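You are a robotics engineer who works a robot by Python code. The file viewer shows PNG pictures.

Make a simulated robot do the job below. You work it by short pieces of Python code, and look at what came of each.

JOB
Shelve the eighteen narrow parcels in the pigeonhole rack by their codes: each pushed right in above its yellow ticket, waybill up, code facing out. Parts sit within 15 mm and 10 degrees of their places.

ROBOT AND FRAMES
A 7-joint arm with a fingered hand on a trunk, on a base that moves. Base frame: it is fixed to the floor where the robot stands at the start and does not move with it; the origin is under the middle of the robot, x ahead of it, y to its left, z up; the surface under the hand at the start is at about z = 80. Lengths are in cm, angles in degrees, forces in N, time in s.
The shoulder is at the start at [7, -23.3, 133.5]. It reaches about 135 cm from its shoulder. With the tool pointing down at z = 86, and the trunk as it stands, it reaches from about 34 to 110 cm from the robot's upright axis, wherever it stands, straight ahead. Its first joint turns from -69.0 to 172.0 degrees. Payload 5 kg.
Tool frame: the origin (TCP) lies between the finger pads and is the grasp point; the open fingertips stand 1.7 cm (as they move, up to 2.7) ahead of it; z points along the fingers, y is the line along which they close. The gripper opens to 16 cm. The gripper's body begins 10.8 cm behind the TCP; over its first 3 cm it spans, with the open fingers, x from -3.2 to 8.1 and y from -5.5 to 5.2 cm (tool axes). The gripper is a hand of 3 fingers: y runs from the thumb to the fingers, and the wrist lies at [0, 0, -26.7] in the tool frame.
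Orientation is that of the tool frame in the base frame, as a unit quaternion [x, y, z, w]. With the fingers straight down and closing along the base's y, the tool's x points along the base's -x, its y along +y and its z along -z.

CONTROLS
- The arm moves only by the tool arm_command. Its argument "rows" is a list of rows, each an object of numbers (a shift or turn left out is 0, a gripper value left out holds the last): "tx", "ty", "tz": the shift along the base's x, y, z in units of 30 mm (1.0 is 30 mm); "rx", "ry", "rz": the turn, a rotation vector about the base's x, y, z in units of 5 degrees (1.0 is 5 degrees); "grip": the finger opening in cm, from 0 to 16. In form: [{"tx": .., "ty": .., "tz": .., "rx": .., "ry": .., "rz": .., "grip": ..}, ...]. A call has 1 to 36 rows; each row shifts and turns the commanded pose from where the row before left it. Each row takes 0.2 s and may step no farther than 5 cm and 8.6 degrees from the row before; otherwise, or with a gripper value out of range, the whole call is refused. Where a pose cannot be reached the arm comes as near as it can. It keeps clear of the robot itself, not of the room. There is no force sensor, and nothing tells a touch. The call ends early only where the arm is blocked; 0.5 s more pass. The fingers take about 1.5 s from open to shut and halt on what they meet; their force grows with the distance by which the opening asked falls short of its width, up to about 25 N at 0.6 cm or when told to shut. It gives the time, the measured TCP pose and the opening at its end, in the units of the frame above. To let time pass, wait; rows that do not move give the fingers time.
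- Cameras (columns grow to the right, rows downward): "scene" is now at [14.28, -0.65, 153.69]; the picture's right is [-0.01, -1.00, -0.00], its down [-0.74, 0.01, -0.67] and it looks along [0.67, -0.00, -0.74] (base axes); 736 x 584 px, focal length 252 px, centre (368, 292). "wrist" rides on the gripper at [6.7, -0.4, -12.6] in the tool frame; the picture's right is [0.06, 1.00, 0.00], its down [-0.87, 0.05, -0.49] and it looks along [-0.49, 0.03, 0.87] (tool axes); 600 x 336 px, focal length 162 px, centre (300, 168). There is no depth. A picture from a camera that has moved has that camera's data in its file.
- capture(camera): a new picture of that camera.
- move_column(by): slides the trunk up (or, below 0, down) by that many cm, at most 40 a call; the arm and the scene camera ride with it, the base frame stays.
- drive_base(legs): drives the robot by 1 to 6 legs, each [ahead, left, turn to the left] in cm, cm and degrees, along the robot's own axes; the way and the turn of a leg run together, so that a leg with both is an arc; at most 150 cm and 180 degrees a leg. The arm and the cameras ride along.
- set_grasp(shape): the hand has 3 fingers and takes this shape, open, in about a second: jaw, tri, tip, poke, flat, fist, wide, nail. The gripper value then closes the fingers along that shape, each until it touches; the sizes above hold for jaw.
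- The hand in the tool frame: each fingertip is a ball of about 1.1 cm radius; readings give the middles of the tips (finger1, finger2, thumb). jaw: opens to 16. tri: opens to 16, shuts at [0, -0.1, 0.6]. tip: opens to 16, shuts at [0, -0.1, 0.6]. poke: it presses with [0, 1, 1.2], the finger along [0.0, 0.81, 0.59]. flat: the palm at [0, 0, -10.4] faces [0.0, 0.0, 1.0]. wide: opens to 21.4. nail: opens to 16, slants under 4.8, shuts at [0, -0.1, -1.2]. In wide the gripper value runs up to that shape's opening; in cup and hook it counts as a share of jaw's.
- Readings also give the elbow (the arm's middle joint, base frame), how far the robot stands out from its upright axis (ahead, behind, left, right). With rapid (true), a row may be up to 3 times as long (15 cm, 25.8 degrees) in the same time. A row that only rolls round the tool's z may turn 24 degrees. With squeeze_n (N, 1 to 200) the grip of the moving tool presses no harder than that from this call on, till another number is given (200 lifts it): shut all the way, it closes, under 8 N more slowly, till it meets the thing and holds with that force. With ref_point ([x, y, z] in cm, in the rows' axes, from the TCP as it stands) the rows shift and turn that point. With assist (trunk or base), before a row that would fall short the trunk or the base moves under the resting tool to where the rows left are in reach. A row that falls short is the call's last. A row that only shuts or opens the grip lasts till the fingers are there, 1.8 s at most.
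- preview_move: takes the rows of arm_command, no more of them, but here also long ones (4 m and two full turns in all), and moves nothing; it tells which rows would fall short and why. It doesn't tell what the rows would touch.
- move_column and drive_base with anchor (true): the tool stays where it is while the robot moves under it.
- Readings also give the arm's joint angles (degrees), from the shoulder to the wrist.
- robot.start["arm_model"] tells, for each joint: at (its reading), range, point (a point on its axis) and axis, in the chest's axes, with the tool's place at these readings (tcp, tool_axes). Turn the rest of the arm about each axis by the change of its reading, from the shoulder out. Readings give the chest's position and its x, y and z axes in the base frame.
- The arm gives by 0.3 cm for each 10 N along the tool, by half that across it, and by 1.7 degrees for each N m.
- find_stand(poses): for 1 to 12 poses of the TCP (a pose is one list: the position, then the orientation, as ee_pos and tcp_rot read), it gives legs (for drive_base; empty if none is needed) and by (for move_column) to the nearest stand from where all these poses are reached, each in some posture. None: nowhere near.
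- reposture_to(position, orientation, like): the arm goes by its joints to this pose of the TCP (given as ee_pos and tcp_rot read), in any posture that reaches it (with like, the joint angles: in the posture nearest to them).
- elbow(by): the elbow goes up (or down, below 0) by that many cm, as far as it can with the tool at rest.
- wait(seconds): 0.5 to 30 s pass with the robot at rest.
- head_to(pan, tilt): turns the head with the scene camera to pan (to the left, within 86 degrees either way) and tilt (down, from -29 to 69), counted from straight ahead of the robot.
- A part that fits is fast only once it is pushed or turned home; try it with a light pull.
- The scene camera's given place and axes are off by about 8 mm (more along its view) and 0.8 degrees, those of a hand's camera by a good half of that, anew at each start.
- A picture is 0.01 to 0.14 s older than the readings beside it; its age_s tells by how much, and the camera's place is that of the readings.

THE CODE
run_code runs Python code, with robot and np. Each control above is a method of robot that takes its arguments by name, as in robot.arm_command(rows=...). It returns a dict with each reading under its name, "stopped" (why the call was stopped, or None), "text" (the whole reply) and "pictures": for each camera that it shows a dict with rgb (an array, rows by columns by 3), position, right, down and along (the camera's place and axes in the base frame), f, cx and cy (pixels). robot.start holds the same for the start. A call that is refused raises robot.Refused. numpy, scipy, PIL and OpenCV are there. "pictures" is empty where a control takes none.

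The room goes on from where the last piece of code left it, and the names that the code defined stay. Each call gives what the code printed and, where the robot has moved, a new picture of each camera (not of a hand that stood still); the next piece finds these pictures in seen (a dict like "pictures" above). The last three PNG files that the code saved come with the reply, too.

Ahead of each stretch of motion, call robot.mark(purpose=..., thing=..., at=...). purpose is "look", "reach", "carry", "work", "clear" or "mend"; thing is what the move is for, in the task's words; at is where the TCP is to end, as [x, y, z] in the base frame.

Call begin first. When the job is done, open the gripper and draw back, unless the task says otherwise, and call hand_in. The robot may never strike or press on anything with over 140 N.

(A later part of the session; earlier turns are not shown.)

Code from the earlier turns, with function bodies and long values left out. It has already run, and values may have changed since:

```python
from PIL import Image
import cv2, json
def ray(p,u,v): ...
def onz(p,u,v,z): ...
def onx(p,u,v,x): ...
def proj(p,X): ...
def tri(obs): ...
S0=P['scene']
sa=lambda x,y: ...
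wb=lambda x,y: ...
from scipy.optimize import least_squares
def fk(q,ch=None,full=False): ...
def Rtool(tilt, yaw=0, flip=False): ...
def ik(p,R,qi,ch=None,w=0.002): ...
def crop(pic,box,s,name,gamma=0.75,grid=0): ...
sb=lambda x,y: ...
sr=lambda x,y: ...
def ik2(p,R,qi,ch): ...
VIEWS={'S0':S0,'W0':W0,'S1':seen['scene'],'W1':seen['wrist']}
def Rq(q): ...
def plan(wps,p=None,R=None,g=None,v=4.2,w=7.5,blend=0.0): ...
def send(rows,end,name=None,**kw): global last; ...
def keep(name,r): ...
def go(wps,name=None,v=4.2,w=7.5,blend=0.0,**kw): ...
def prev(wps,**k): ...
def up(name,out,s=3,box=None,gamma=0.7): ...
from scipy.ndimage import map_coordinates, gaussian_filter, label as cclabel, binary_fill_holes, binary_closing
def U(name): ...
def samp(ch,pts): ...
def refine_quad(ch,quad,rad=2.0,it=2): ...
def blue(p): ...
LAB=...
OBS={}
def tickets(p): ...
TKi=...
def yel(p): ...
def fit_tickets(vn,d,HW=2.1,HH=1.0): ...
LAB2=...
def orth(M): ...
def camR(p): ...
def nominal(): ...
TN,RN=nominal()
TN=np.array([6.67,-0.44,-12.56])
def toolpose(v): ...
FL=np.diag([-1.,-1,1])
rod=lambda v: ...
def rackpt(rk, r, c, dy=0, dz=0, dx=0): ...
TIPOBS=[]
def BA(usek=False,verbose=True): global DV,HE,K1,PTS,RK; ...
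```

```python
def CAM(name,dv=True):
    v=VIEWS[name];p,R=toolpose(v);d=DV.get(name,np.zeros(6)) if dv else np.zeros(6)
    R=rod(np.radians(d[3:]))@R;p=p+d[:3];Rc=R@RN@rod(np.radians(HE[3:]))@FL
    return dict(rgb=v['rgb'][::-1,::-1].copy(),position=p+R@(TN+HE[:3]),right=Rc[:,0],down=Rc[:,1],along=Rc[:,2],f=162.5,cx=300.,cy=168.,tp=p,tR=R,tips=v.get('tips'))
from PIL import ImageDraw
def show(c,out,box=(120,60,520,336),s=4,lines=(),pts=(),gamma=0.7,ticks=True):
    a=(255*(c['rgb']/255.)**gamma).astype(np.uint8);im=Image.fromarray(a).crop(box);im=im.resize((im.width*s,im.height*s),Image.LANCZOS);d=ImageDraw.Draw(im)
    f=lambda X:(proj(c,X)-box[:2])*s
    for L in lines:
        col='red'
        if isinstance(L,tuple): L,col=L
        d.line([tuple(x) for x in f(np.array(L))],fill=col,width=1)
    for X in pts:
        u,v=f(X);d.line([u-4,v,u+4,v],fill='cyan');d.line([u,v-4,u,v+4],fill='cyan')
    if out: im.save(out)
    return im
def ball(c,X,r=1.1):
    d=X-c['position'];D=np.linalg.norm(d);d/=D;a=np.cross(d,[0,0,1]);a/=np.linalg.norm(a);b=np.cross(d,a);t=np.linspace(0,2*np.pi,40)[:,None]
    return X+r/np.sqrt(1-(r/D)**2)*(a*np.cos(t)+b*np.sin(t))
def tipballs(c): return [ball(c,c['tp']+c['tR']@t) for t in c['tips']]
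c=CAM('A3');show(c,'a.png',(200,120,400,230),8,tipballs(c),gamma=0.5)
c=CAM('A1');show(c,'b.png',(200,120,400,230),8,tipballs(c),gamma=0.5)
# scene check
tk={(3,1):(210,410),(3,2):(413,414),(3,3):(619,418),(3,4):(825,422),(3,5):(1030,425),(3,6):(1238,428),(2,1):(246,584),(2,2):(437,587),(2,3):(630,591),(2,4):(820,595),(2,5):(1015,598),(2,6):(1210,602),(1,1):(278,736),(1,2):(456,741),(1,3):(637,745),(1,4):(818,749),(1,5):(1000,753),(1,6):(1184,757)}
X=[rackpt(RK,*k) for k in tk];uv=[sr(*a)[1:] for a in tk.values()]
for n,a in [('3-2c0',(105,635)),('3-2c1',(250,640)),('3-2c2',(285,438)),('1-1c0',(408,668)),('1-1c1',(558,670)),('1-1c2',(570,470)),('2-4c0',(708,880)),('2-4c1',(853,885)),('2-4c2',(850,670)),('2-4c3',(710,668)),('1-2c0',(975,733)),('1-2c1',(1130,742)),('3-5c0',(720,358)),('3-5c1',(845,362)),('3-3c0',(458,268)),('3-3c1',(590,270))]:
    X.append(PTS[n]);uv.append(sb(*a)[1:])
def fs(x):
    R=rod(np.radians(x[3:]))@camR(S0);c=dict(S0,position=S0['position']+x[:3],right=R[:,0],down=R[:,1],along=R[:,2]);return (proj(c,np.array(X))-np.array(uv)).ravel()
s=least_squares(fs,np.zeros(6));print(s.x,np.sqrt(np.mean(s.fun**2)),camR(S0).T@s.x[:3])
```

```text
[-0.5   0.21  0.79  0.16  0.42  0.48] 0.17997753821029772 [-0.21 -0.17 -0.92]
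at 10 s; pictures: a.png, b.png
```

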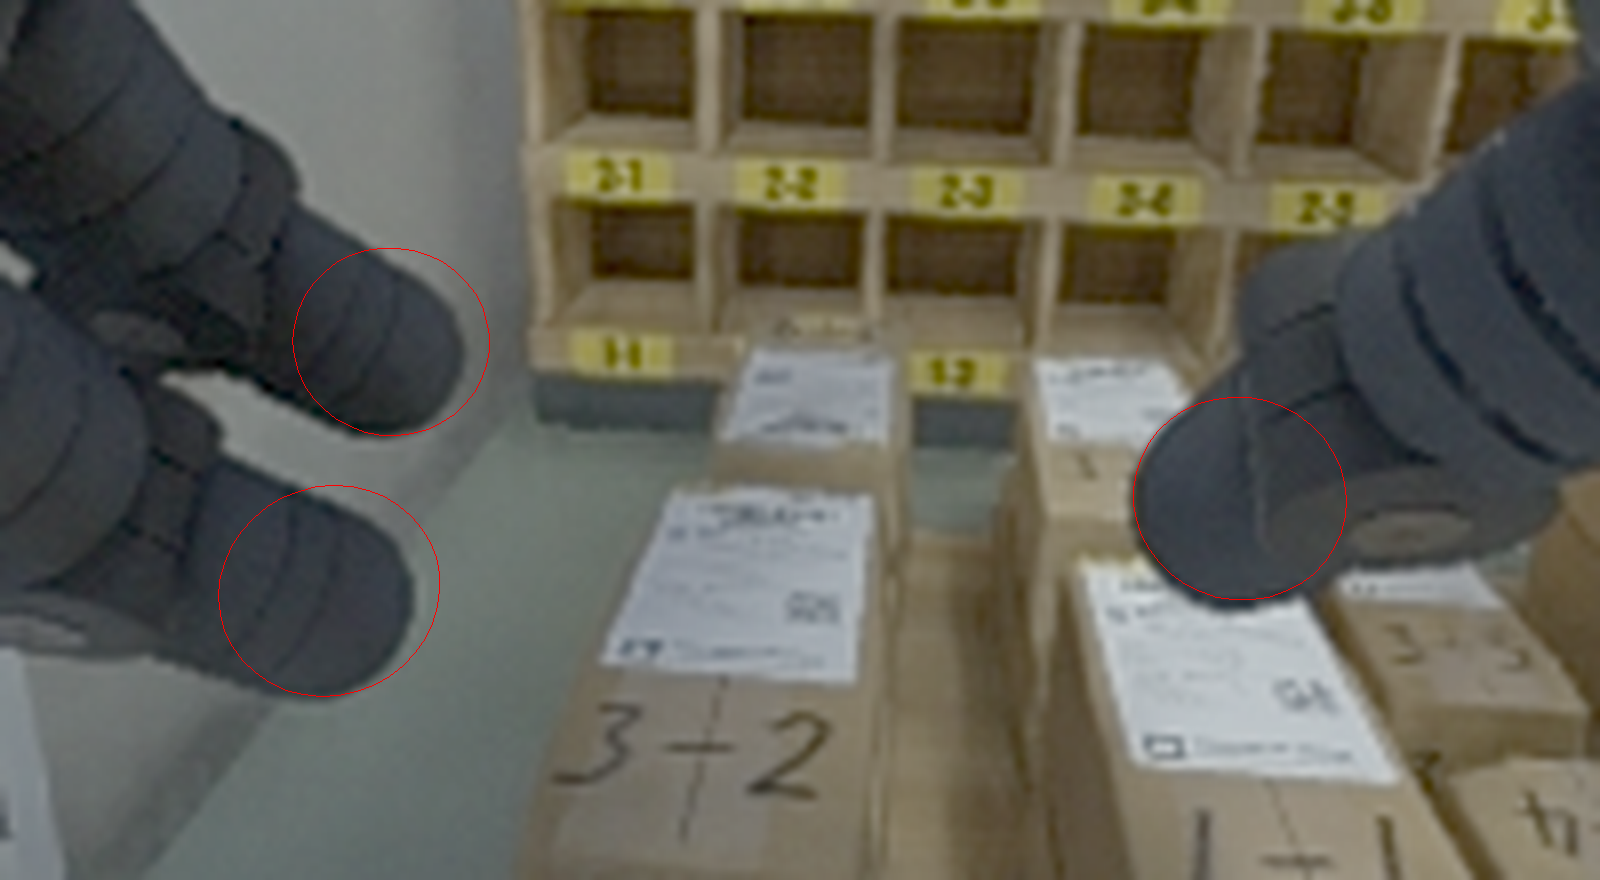

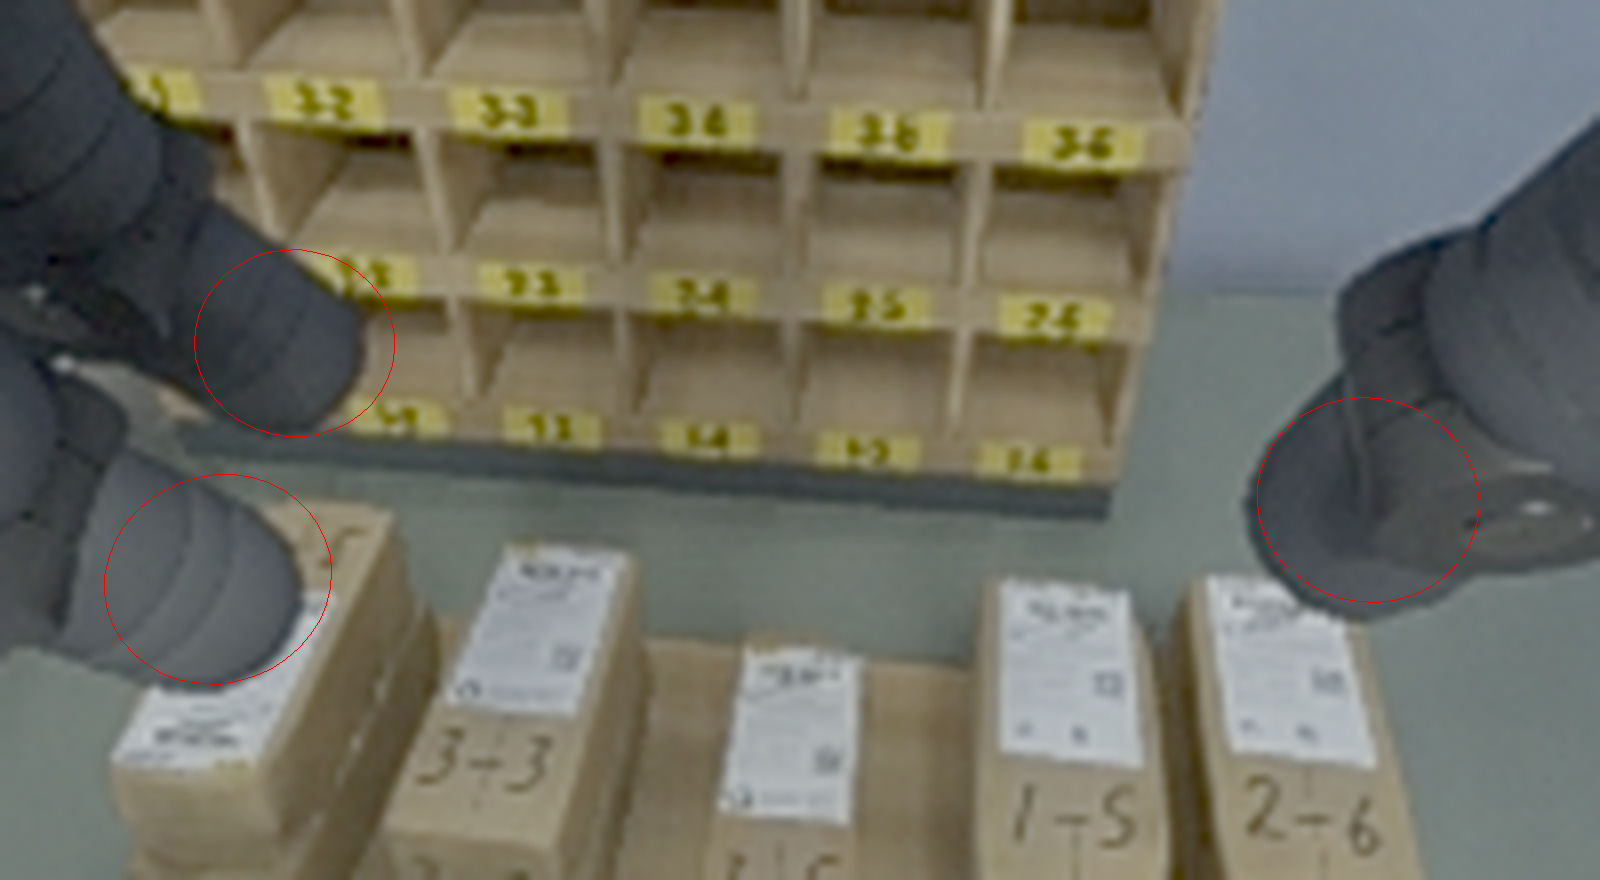

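```python
t=VIEWS['A3']['tips']
TIPOBS[:]=[(t[0],np.array([317,599])/8+[200,120]),(t[1],np.array([377,349])/8+[200,120]),(t[2],np.array([1236,501])/8+[200,120])]
BA()
def rect(c,O,ex,ey,xr,yr,s=30,gamma=0.7,grid=1,lab=2):
    xs=np.arange(xr[0],xr[1],1/s)+.5/s;ys=np.arange(yr[1],yr[0],-1/s)-.5/s
    X=np.array(O)+xs[None,:,None]*np.array(ex)+ys[:,None,None]*np.array(ey);uv=(proj(c,X)-0.5).astype(np.float32)
    a=cv2.remap((255*(c['rgb']/255.)**gamma).astype(np.uint8),uv[...,0],uv[...,1],cv2.INTER_CUBIC);im=Image.fromarray(a);d=ImageDraw.Draw(im)
    for x in np.arange(np.ceil(xr[0]),xr[1],grid):
        for y in np.arange(np.ceil(yr[0]),yr[1],grid):
            u,v=(x-xr[0])*s,(yr[1]-y)*s;d.rectangle([u-.5,v-.5,u+.5,v+.5],fill='red')
        if round(x)%lab==0:d.text(((x-xr[0])*s-5,0),'%g'%x,fill='cyan')
    for y in np.arange(np.ceil(yr[0]),yr[1],grid):
        if round(y)%lab==0:d.text((0,(yr[1]-y)*s-5),'%g'%y,fill='cyan')
    return im
def rackaxes():
    a=np.radians(RK[3]);return np.array([np.cos(a),np.sin(a),0]),np.array([-np.sin(a),np.cos(a),0])
ex,ey=rackaxes();O=np.array([RK[0],RK[1],0])
for n,f in [('A2','a.png'),('A3','b.png')]: rect(CAM(n),O,-ey,[0,0,1],(-24,24),(79,110),32).save(f)
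rect(CAM('A1'),O,-ey,[0,0,1],(-24,24),(79,116),32).save('c.png')
```

```text
HE [-0.62 -0.08  0.24 -0.25 -0.13  0.48] [0.08 0.07 0.13 0.2  0.18 0.16]
RK [87.82  1.14 92.   -2.35  7.32  7.96] [0.19 0.16 0.2  0.26 0.03 0.05] k1 -1.694158090898059e-08 rms px 0.3079138479330879 cost 84.24342132933074
A1 [-0.01  0.01  0.03  0.04 -0.05 -0.03]
A2 [-0.01 -0.02  0.08  0.01 -0.03  0.03]
A3 [ 0.02  0.1  -0.04  0.04 -0.01  0.01]
W0 [-0.02 -0.06  0.   -0.01  0.05  0.05]
W1 [ 0.01 -0.06 -0.07 -0.08  0.04 -0.01]
at 10 s; pictures: a.png, b.png, c.png
```

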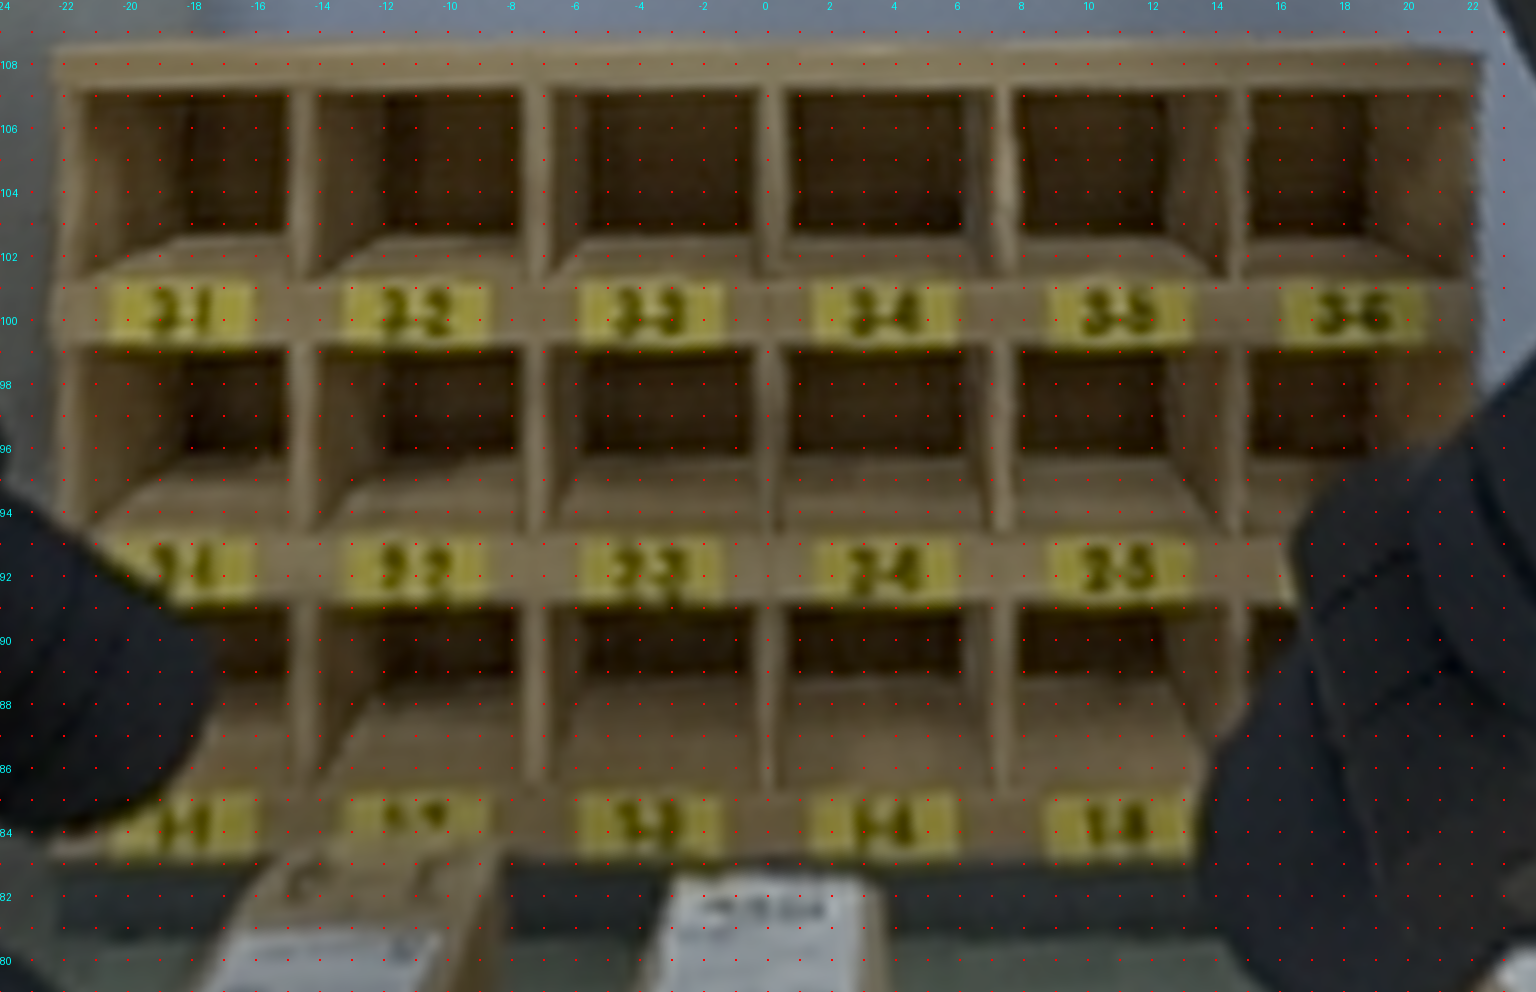

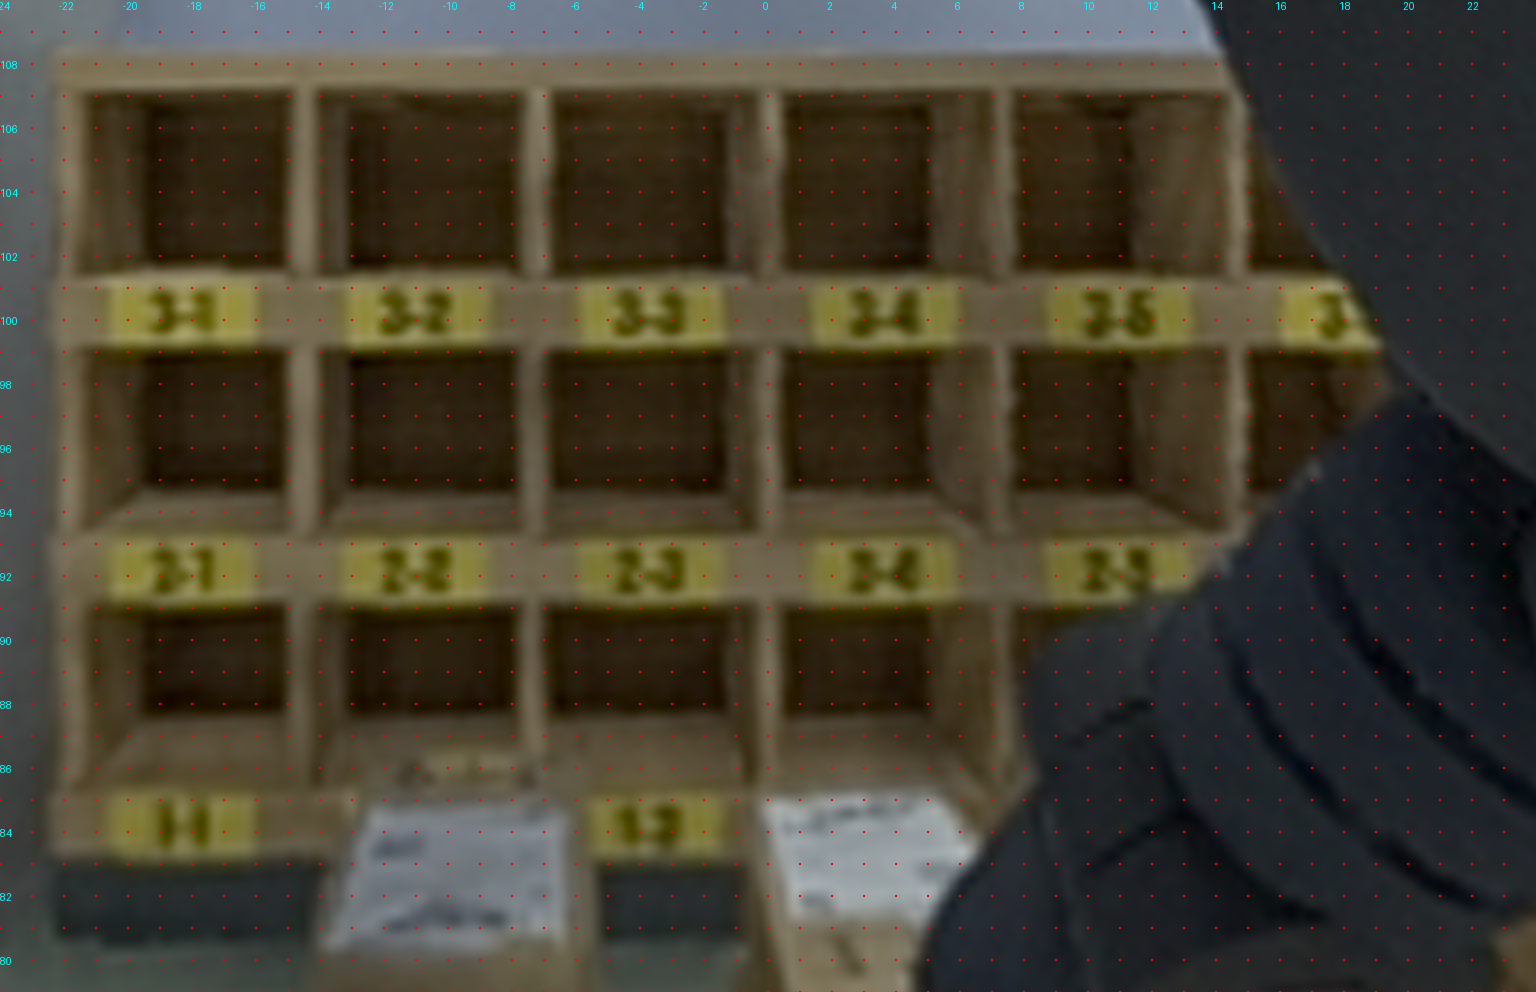

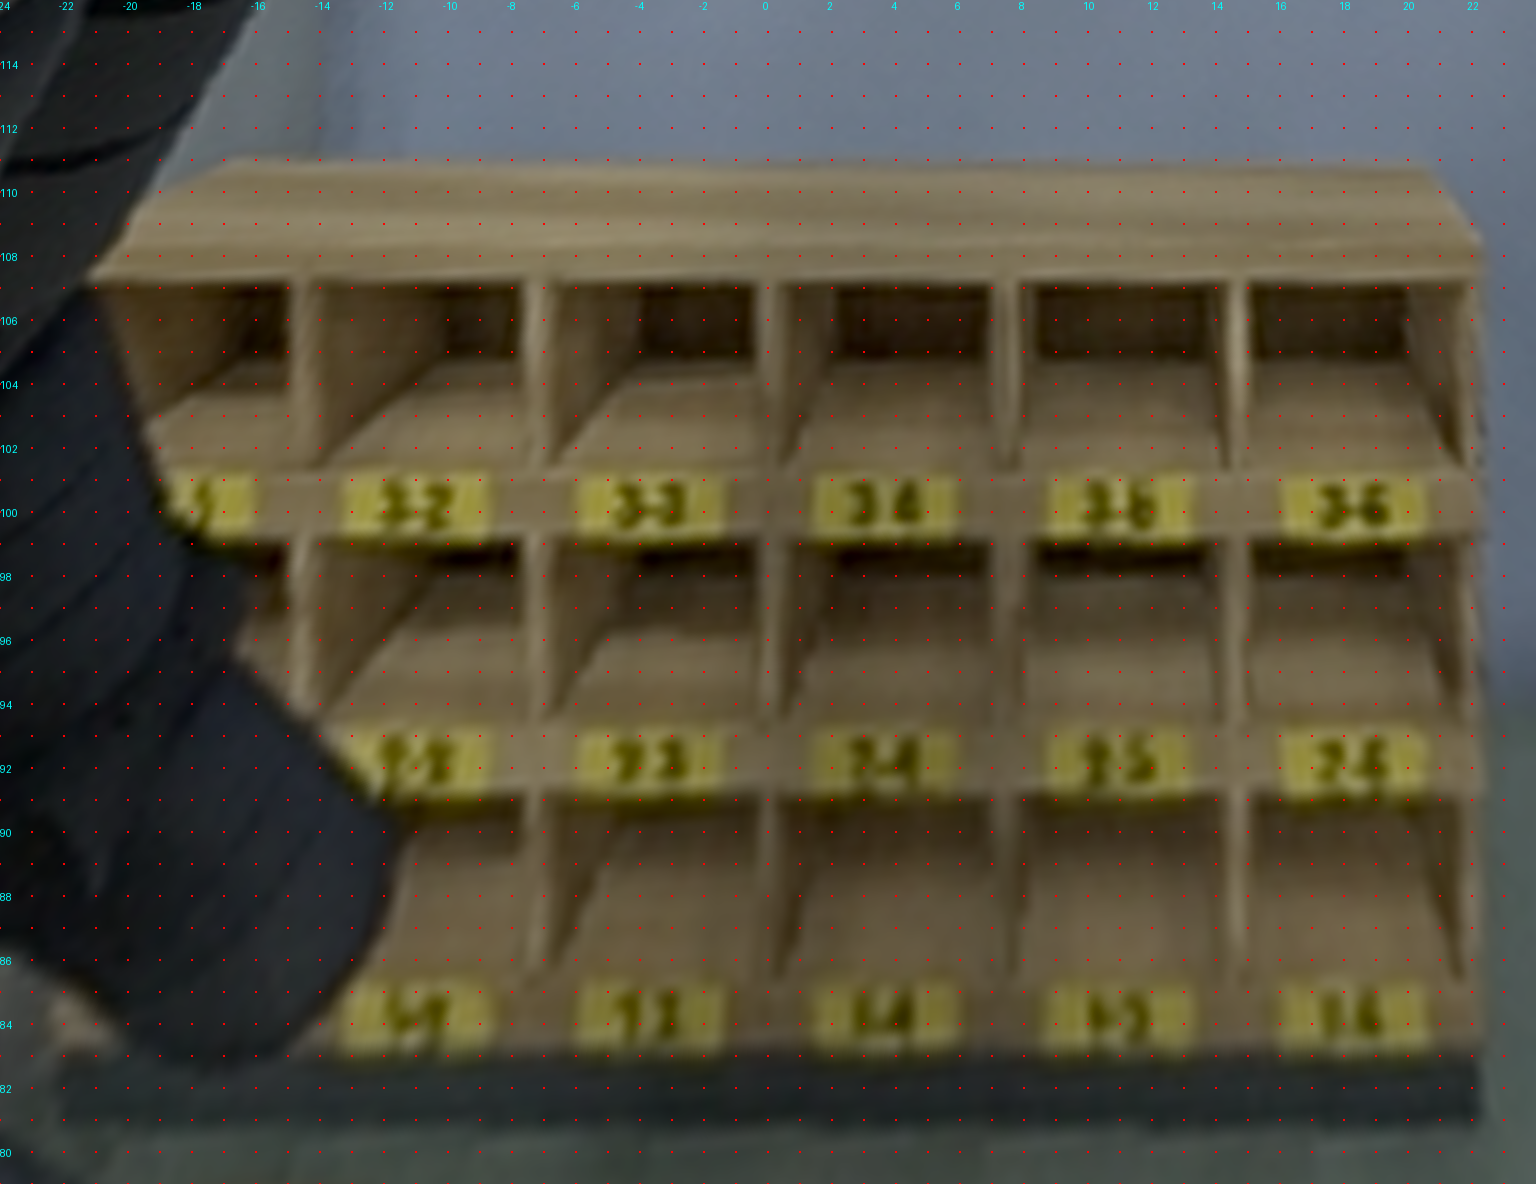

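```python
for n,za,zf in [('A1',104.75,101.2),('A1',98.3,93.2),('A2',102.65,101.2),('A2',95.7,93.2),('A2',88.8,85.2),('A3',94.6,93.2),('A3',87.7,85.2)]:
    c=CAM(n);D=(O-c['position'])@ex;print(n,'depth',(za-zf)/((c['position'][2]-za)/D))
def label(k):
    X=np.array([PTS[k+'c%d'%i] for i in range(4)]);d=(X[2]+X[3]-X[0]-X[1])/2;return X.mean(0),np.degrees(np.arctan2(d[1],d[0]))
def axes(yaw):
    a=np.radians(yaw);return np.array([np.cos(a),np.sin(a),0]),np.array([-np.sin(a),np.cos(a),0])
def hcat(ims,out=None):
    W=sum(i.width for i in ims);H=max(i.height for i in ims);im=Image.new('RGB',(W,H));x=0
    for i in ims: im.paste(i,(x,0));x+=i.width
    if out: im.save(out)
    return im
def vcat(ims,out=None):
    W=max(i.width for i in ims);H=sum(i.height for i in ims);im=Image.new('RGB',(W,H));y=0
    for i in ims: im.paste(i,(0,y));y+=i.height
    if out: im.save(out)
    return im
def topv(vn,C,yaw,s=45,yr=(-10,5.5)):
    a,b=axes(yaw);return rect(CAM(vn),C,-b,a,(-4,4),yr,s,gamma=0.6,lab=1)
for k in ['3-2','1-1','1-2','2-4','3-3','3-5','1-5']: print(k,*label(k))
vcat([hcat([topv(v,*label('3-2')) for v in ['W0','A1','A2','A3']]),hcat([topv(v,*label('1-1')) for v in ['W0','A1','A2','A3']])],'a.png')
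def endv(vn,C,yaw,dx,s=50,zr=(79.5,92.5)):
    a,b=axes(yaw);o=C+a*dx;o=np.array([o[0],o[1],0]);return rect(CAM(vn),o,-b,[0,0,1],(-4,4),zr,s,gamma=0.55,lab=1)
hcat([endv(v,*label(k),-8.1) for k in ['3-2','1-1'] for v in ['A2','A3']],'b.png')
```

```text
A1 depth 8.656652274484395
A1 depth 9.207428075493834
A2 depth 9.366806729223782
A2 depth 8.602637433384157
A2 depth 8.46186513476388
A3 depth 8.796469465280033
A3 depth 8.695263430408254
3-2 [56.27 11.3  91.24] -3.2051438319957977
1-1 [55.76  2.54 90.21] -2.035954630661839
1-2 [ 53.02 -13.96  91.28] -8.793875643221881
2-4 [51.15 -6.11 86.  ] -2.432199094798092
3-3 [71.79  1.46 89.3 ] -4.172150514164856
3-5 [71.08 -7.32 85.16] -2.6601028667209943
1-5 [ 70.59 -16.18  89.85] -5.07885966999373
at 10 s; pictures: a.png, b.png
```

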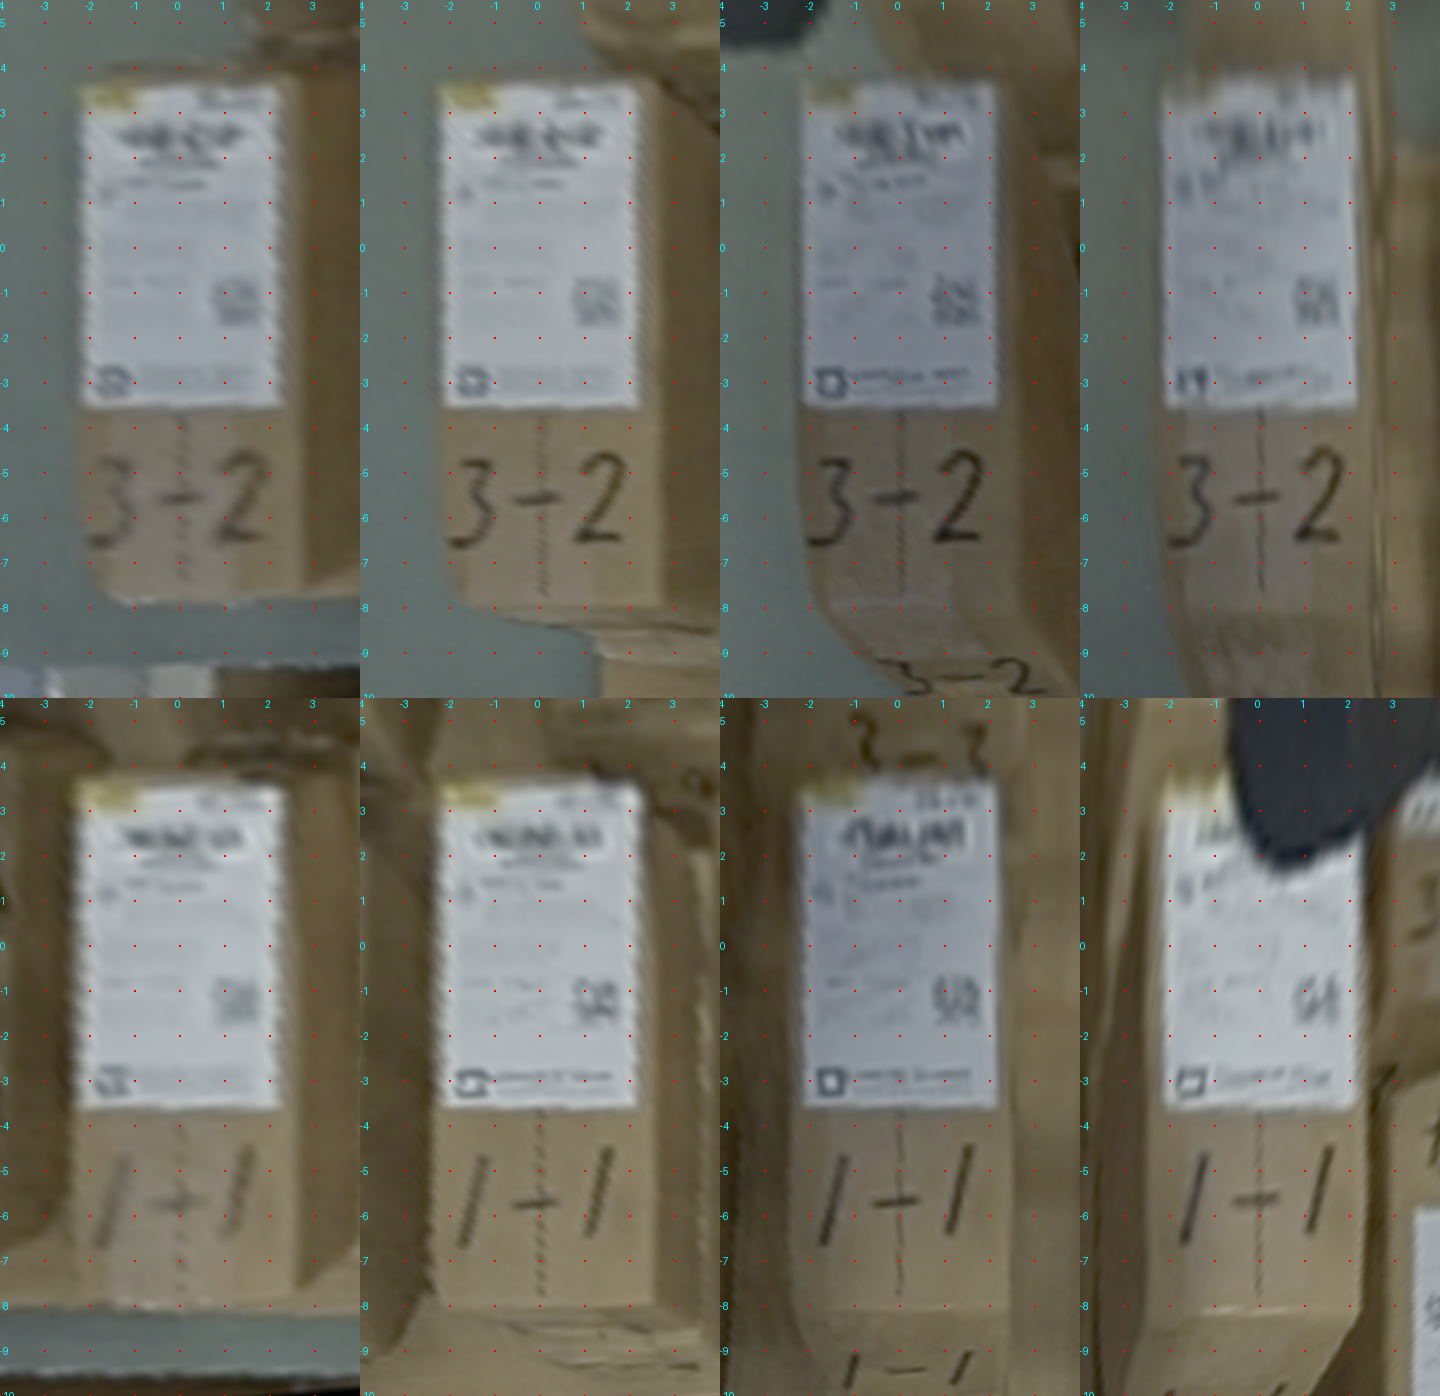

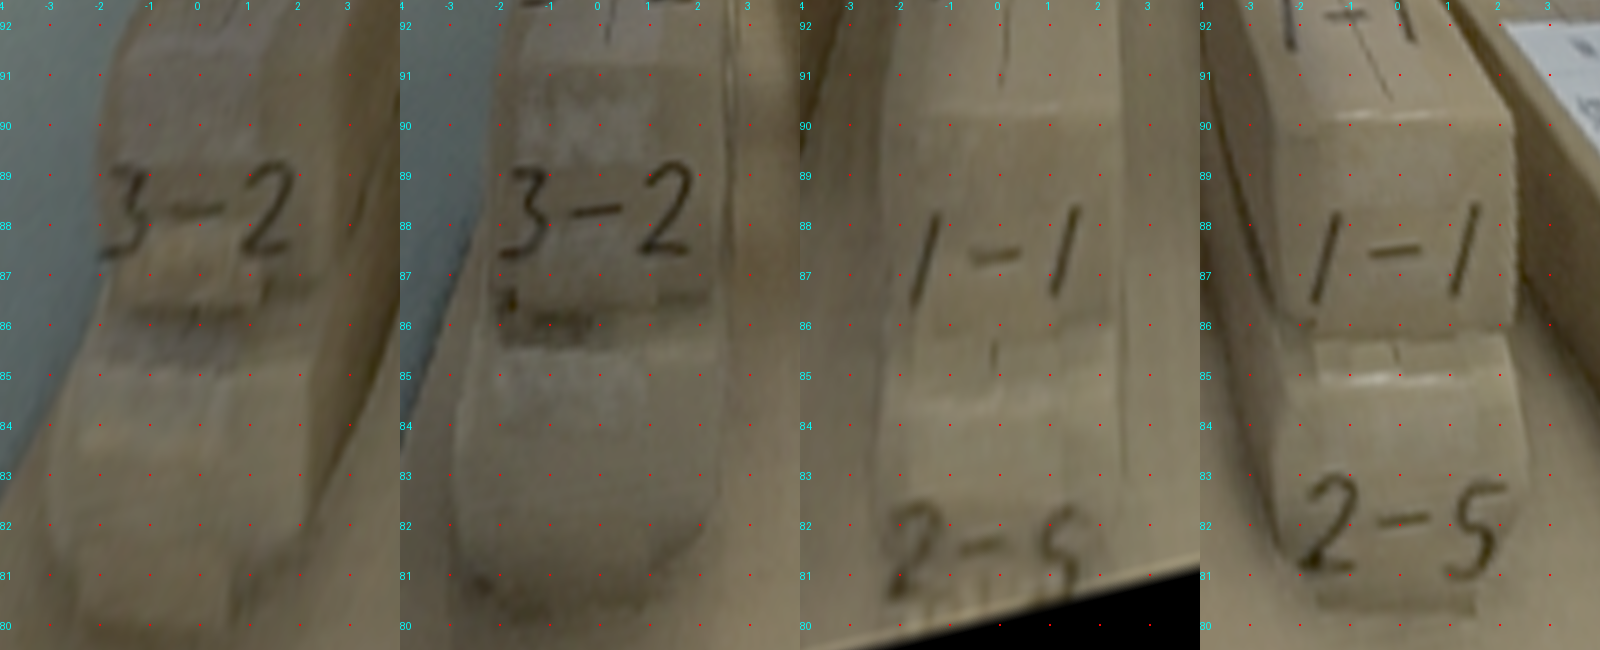

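```python
def intool(vn,u,v,x):
    c=CAM(vn);o,d=ray(c,u,v);o=c['tR'].T@(o-c['tp']);d=c['tR'].T@d;return o+d*(x-o[0])/d[0]
for nm,a,x in [('f DIP',(333,552),2.6),('f PIP',(105,447),2.8),('t DIP',(1028,503),1.3),('t PIP',(1290,395),1.5),('f2 DIP',(385,408),-0.4)]:
    print('A3',nm,intool('A3',a[0]/4+120,a[1]/4+60,x))
for nm,a,x in [('f DIP',(150,580),2.6),('t DIP',(1155,520),1.3),('t PIP',(1490,380),1.5)]:
    print('A1',nm,intool('A1',a[0]/5+160,a[1]/5+80,x))
for nm,a,x in [('t DIP',(184,151),1.3),('t PIP',(160,177),1.5),('f DIP',(432,144),2.6),('f PIP',(465,170),2.8)]:
    print('W0',nm,intool('W0',600-a[0],336-a[1],x))
c=CAM('A3');rect(c,c['tp']+c['tR']@[1.5,0,0],-c['tR'][:,1],-c['tR'][:,2],(-11,11),(-3,11),50,gamma=0.45,lab=1).save('a.png')
```

```text
A3 f DIP [ 2.6   6.5  -1.35]
A3 f PIP [ 2.8   6.95 -5.57]
A3 t DIP [ 1.3  -5.56 -1.99]
A3 t PIP [ 1.5  -7.03 -5.84]
A3 f2 DIP [-0.4   6.53 -1.32]
A1 f DIP [ 2.6   7.28 -1.64]
A1 t DIP [ 1.3  -6.32 -2.38]
A1 t PIP [ 1.5  -7.52 -6.11]
W0 t DIP [ 1.3  -7.94 -2.41]
W0 t PIP [ 1.5  -6.94 -5.81]
W0 f DIP [ 2.6   8.4  -2.24]
W0 f PIP [ 2.8   7.01 -6.1 ]
at 10 s; pictures: a.png
```

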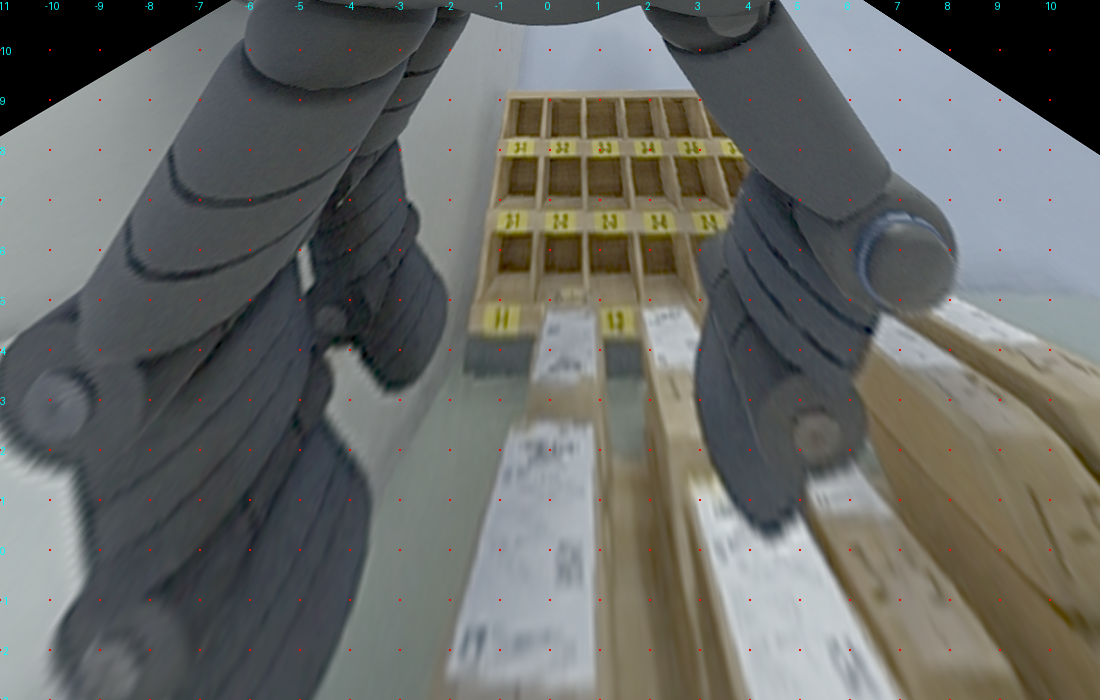

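```python
for vn in ['A1','A2','A3']:
    c=CAM(vn);v=VIEWS[vn];print(vn,c['tp']-v['cp'],np.degrees(cv2.Rodrigues(c['tR']@v['cR'].T)[0].ravel()))
R=rod(np.radians(s.x[3:]))@camR(S0);S0c=dict(S0,position=S0['position']+s.x[:3],right=R[:,0],down=R[:,1],along=R[:,2])
c=CAM('A3');show(c,'a.png',(0,0,330,336),4,gamma=0.5)
c=CAM('A1');show(c,'b.png',(0,0,330,336),4,gamma=0.5)
show(S0c,'c.png',(120,100,360,440),4,gamma=0.6)
```

```text
A1 [-0.2   0.22  0.02] [ 0.24 -0.2  -0.11]
A2 [-0.2   0.02  0.25] [ 0.14 -0.41  0.03]
A3 [-0.06  0.09  0.13] [ 0.22 -0.1  -0.07]
at 10 s; pictures: a.png, b.png, c.png
```

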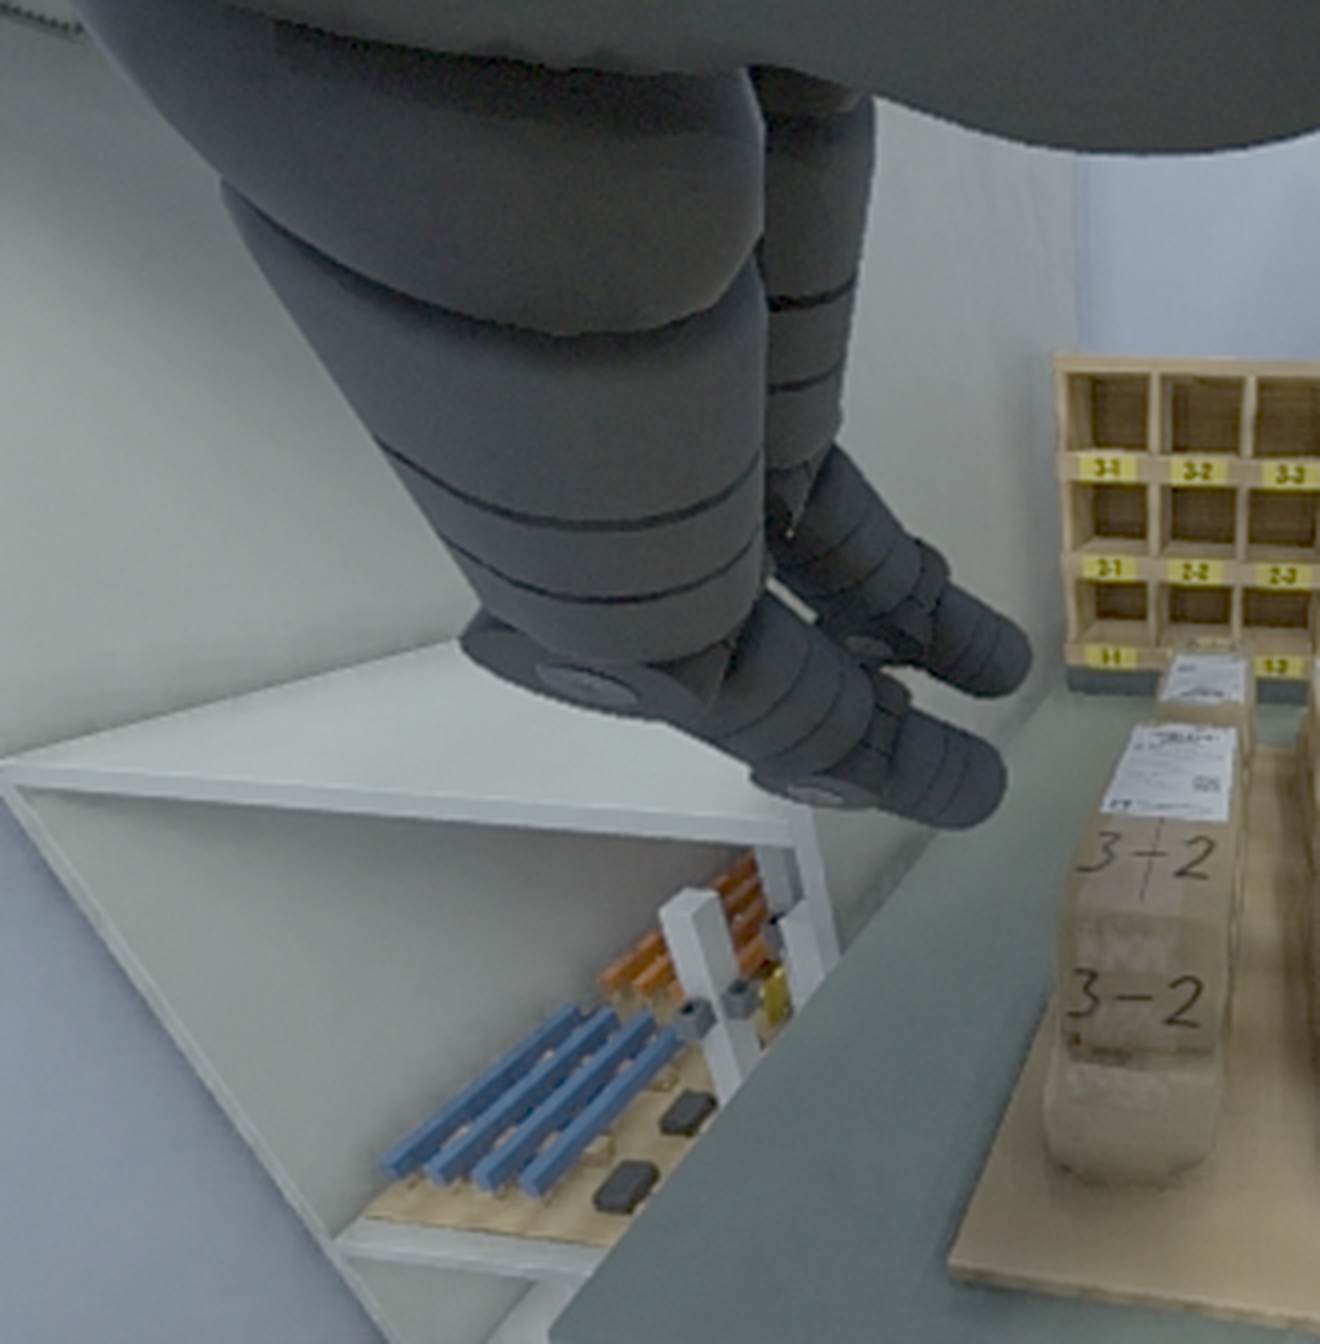

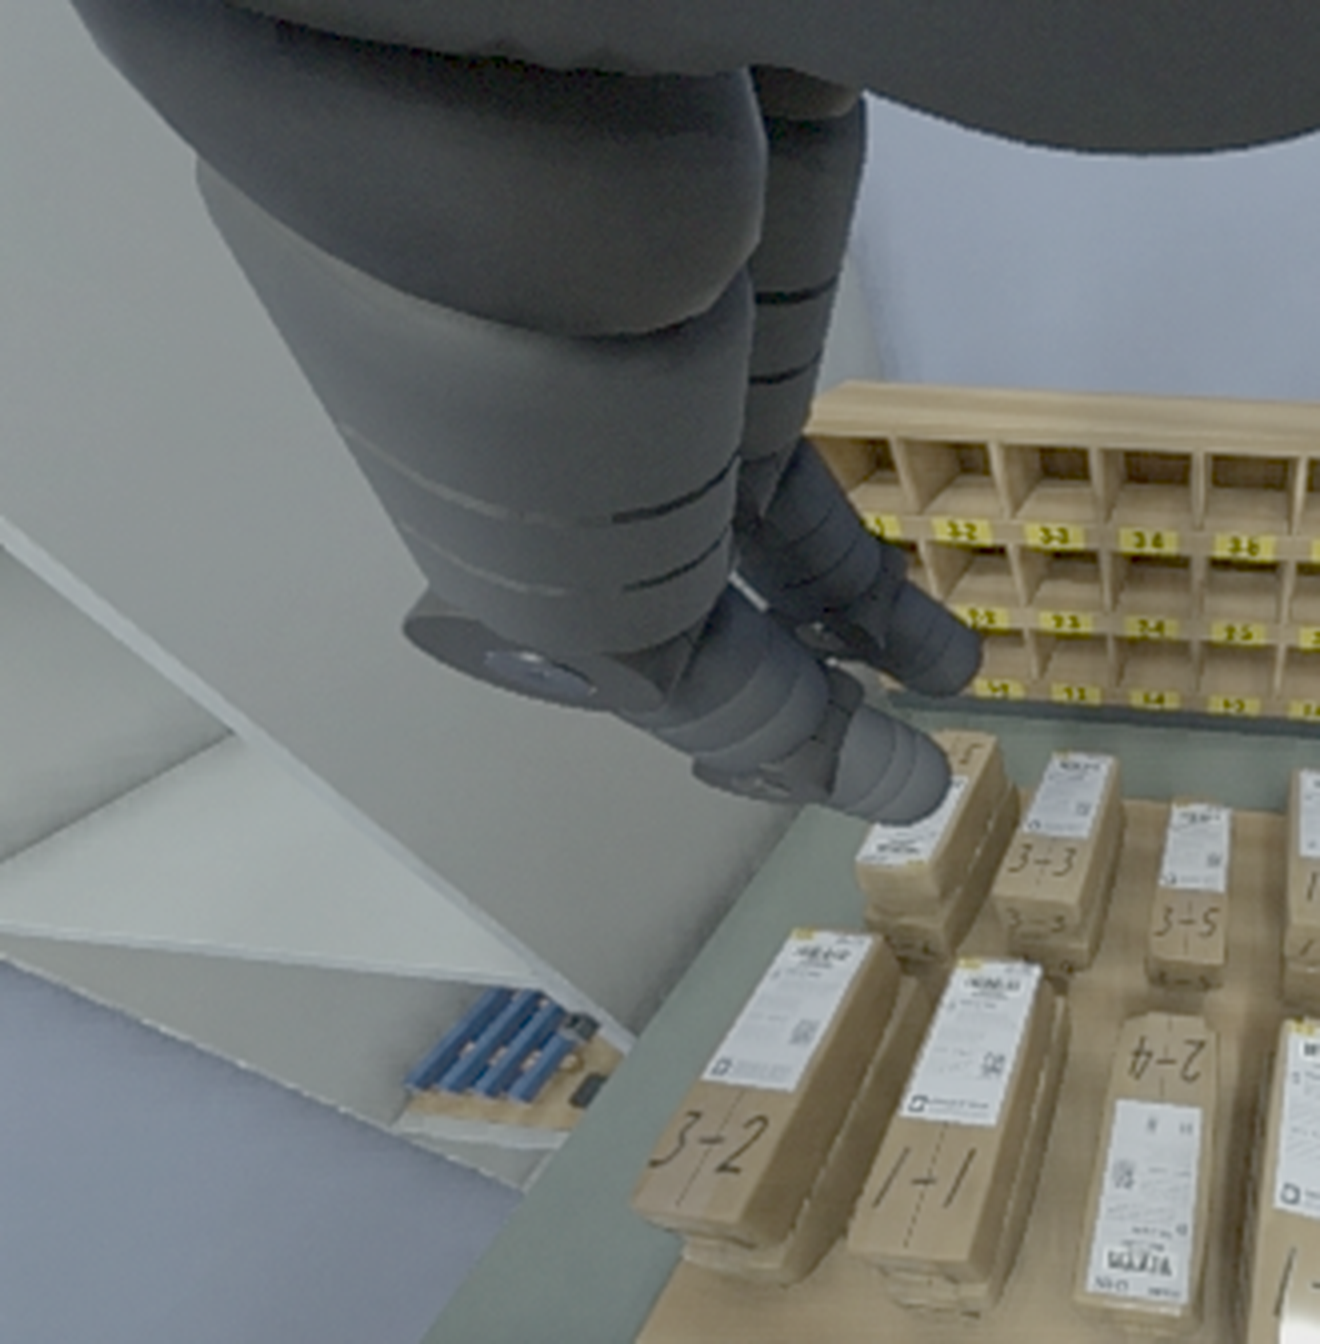

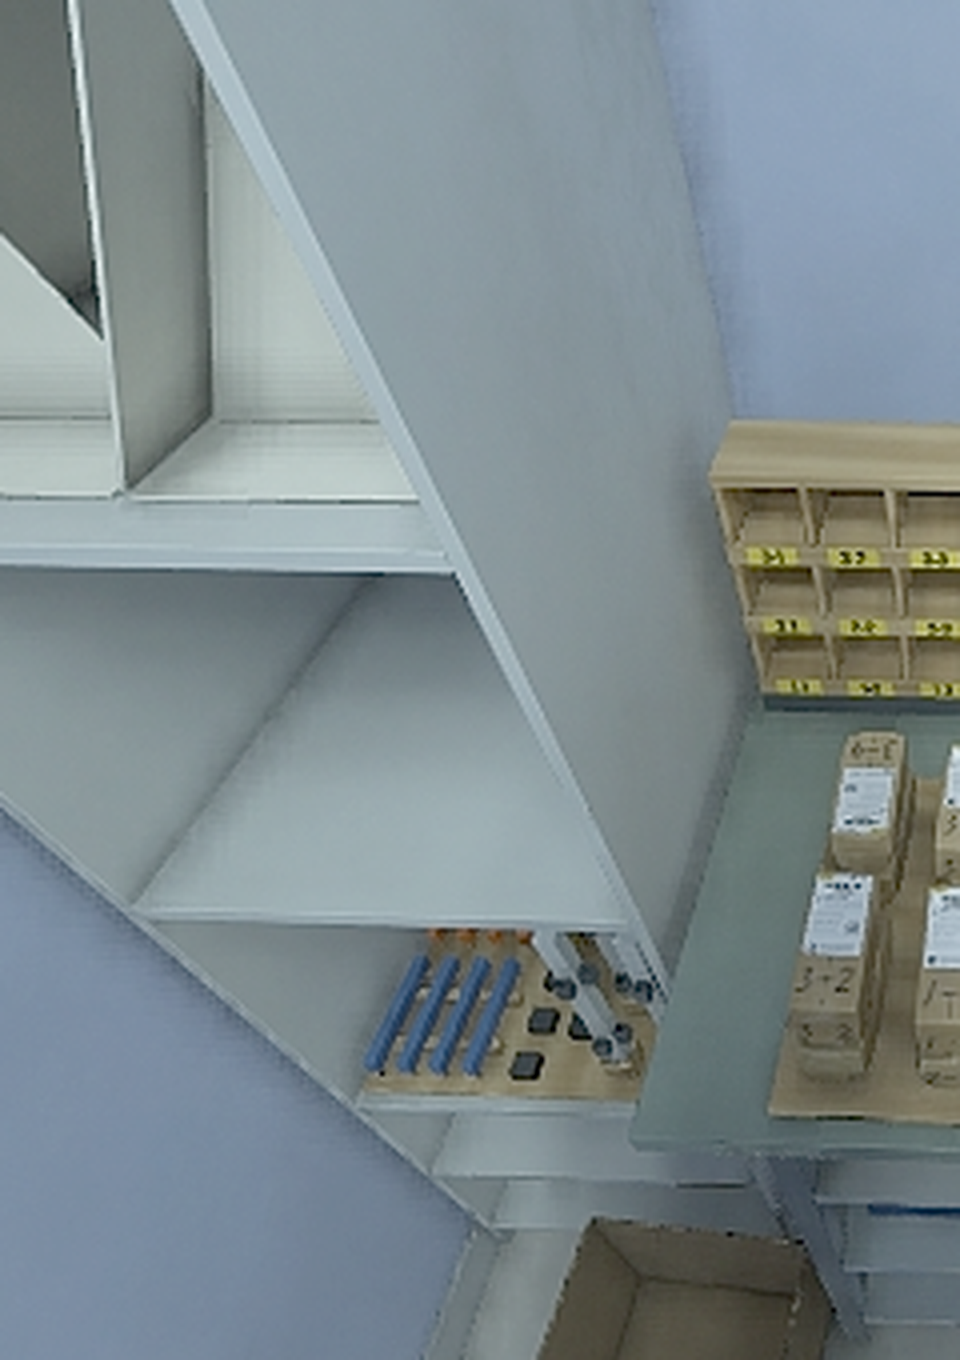

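```python
print('panel edge (shelf corner)',tri([(CAM('A3'),812/4,820/4),(CAM('A1'),548/4,972/4),(S0c,120+630/4,100+922/4)]))
print('panel edge hi',tri([(CAM('A1'),262/4,725/4),(S0c,120+470/4,100+555/4)]))
print('sheet nl top',tri([(CAM('A3'),952/4,1265/4),(S0c,*sb(22,1025)[1:]),(CAM('W1'),190+130/8,90+1322/8)]))
print('table nl',tri([(CAM('A3'),550/4,1332/4),(S0c,120+633/4,100+1138/4)]))
print('table left edge',onz(S0c,120+745/4,100+720/4,80.6))
im1=show(CAM('A1'),None,(205,215,285,255),16,gamma=0.5);im2=show(S0c,None,(425,360,470,385),22,gamma=0.5);im3=show(CAM('A1'),None,(310,225,390,262),16,gamma=0.5)
vcat([im1,im2,im3],'a.png')
```

```text
panel edge (shelf corner) (array([59.25, 28.88, 85.98]), [np.float64(0.6145813249223454), np.float64(0.39334718571385807), np.float64(0.39515064984144943)])
panel edge hi (array([ 63.63,  31.9 , 110.16]), [np.float64(6.7598388688331505), np.float64(6.759838868833188)])
sheet nl top (array([45.78, 16.93, 80.31]), [np.float64(0.08916657800879772), np.float64(0.06830551327632729), np.float64(0.06713794193468824)])
table nl (array([43.7 , 26.79, 80.28]), [np.float64(0.08155067035930927), np.float64(0.08155067035930838)])
table left edge [87.07 25.46 80.6 ]
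at 10 s; pictures: a.png
```

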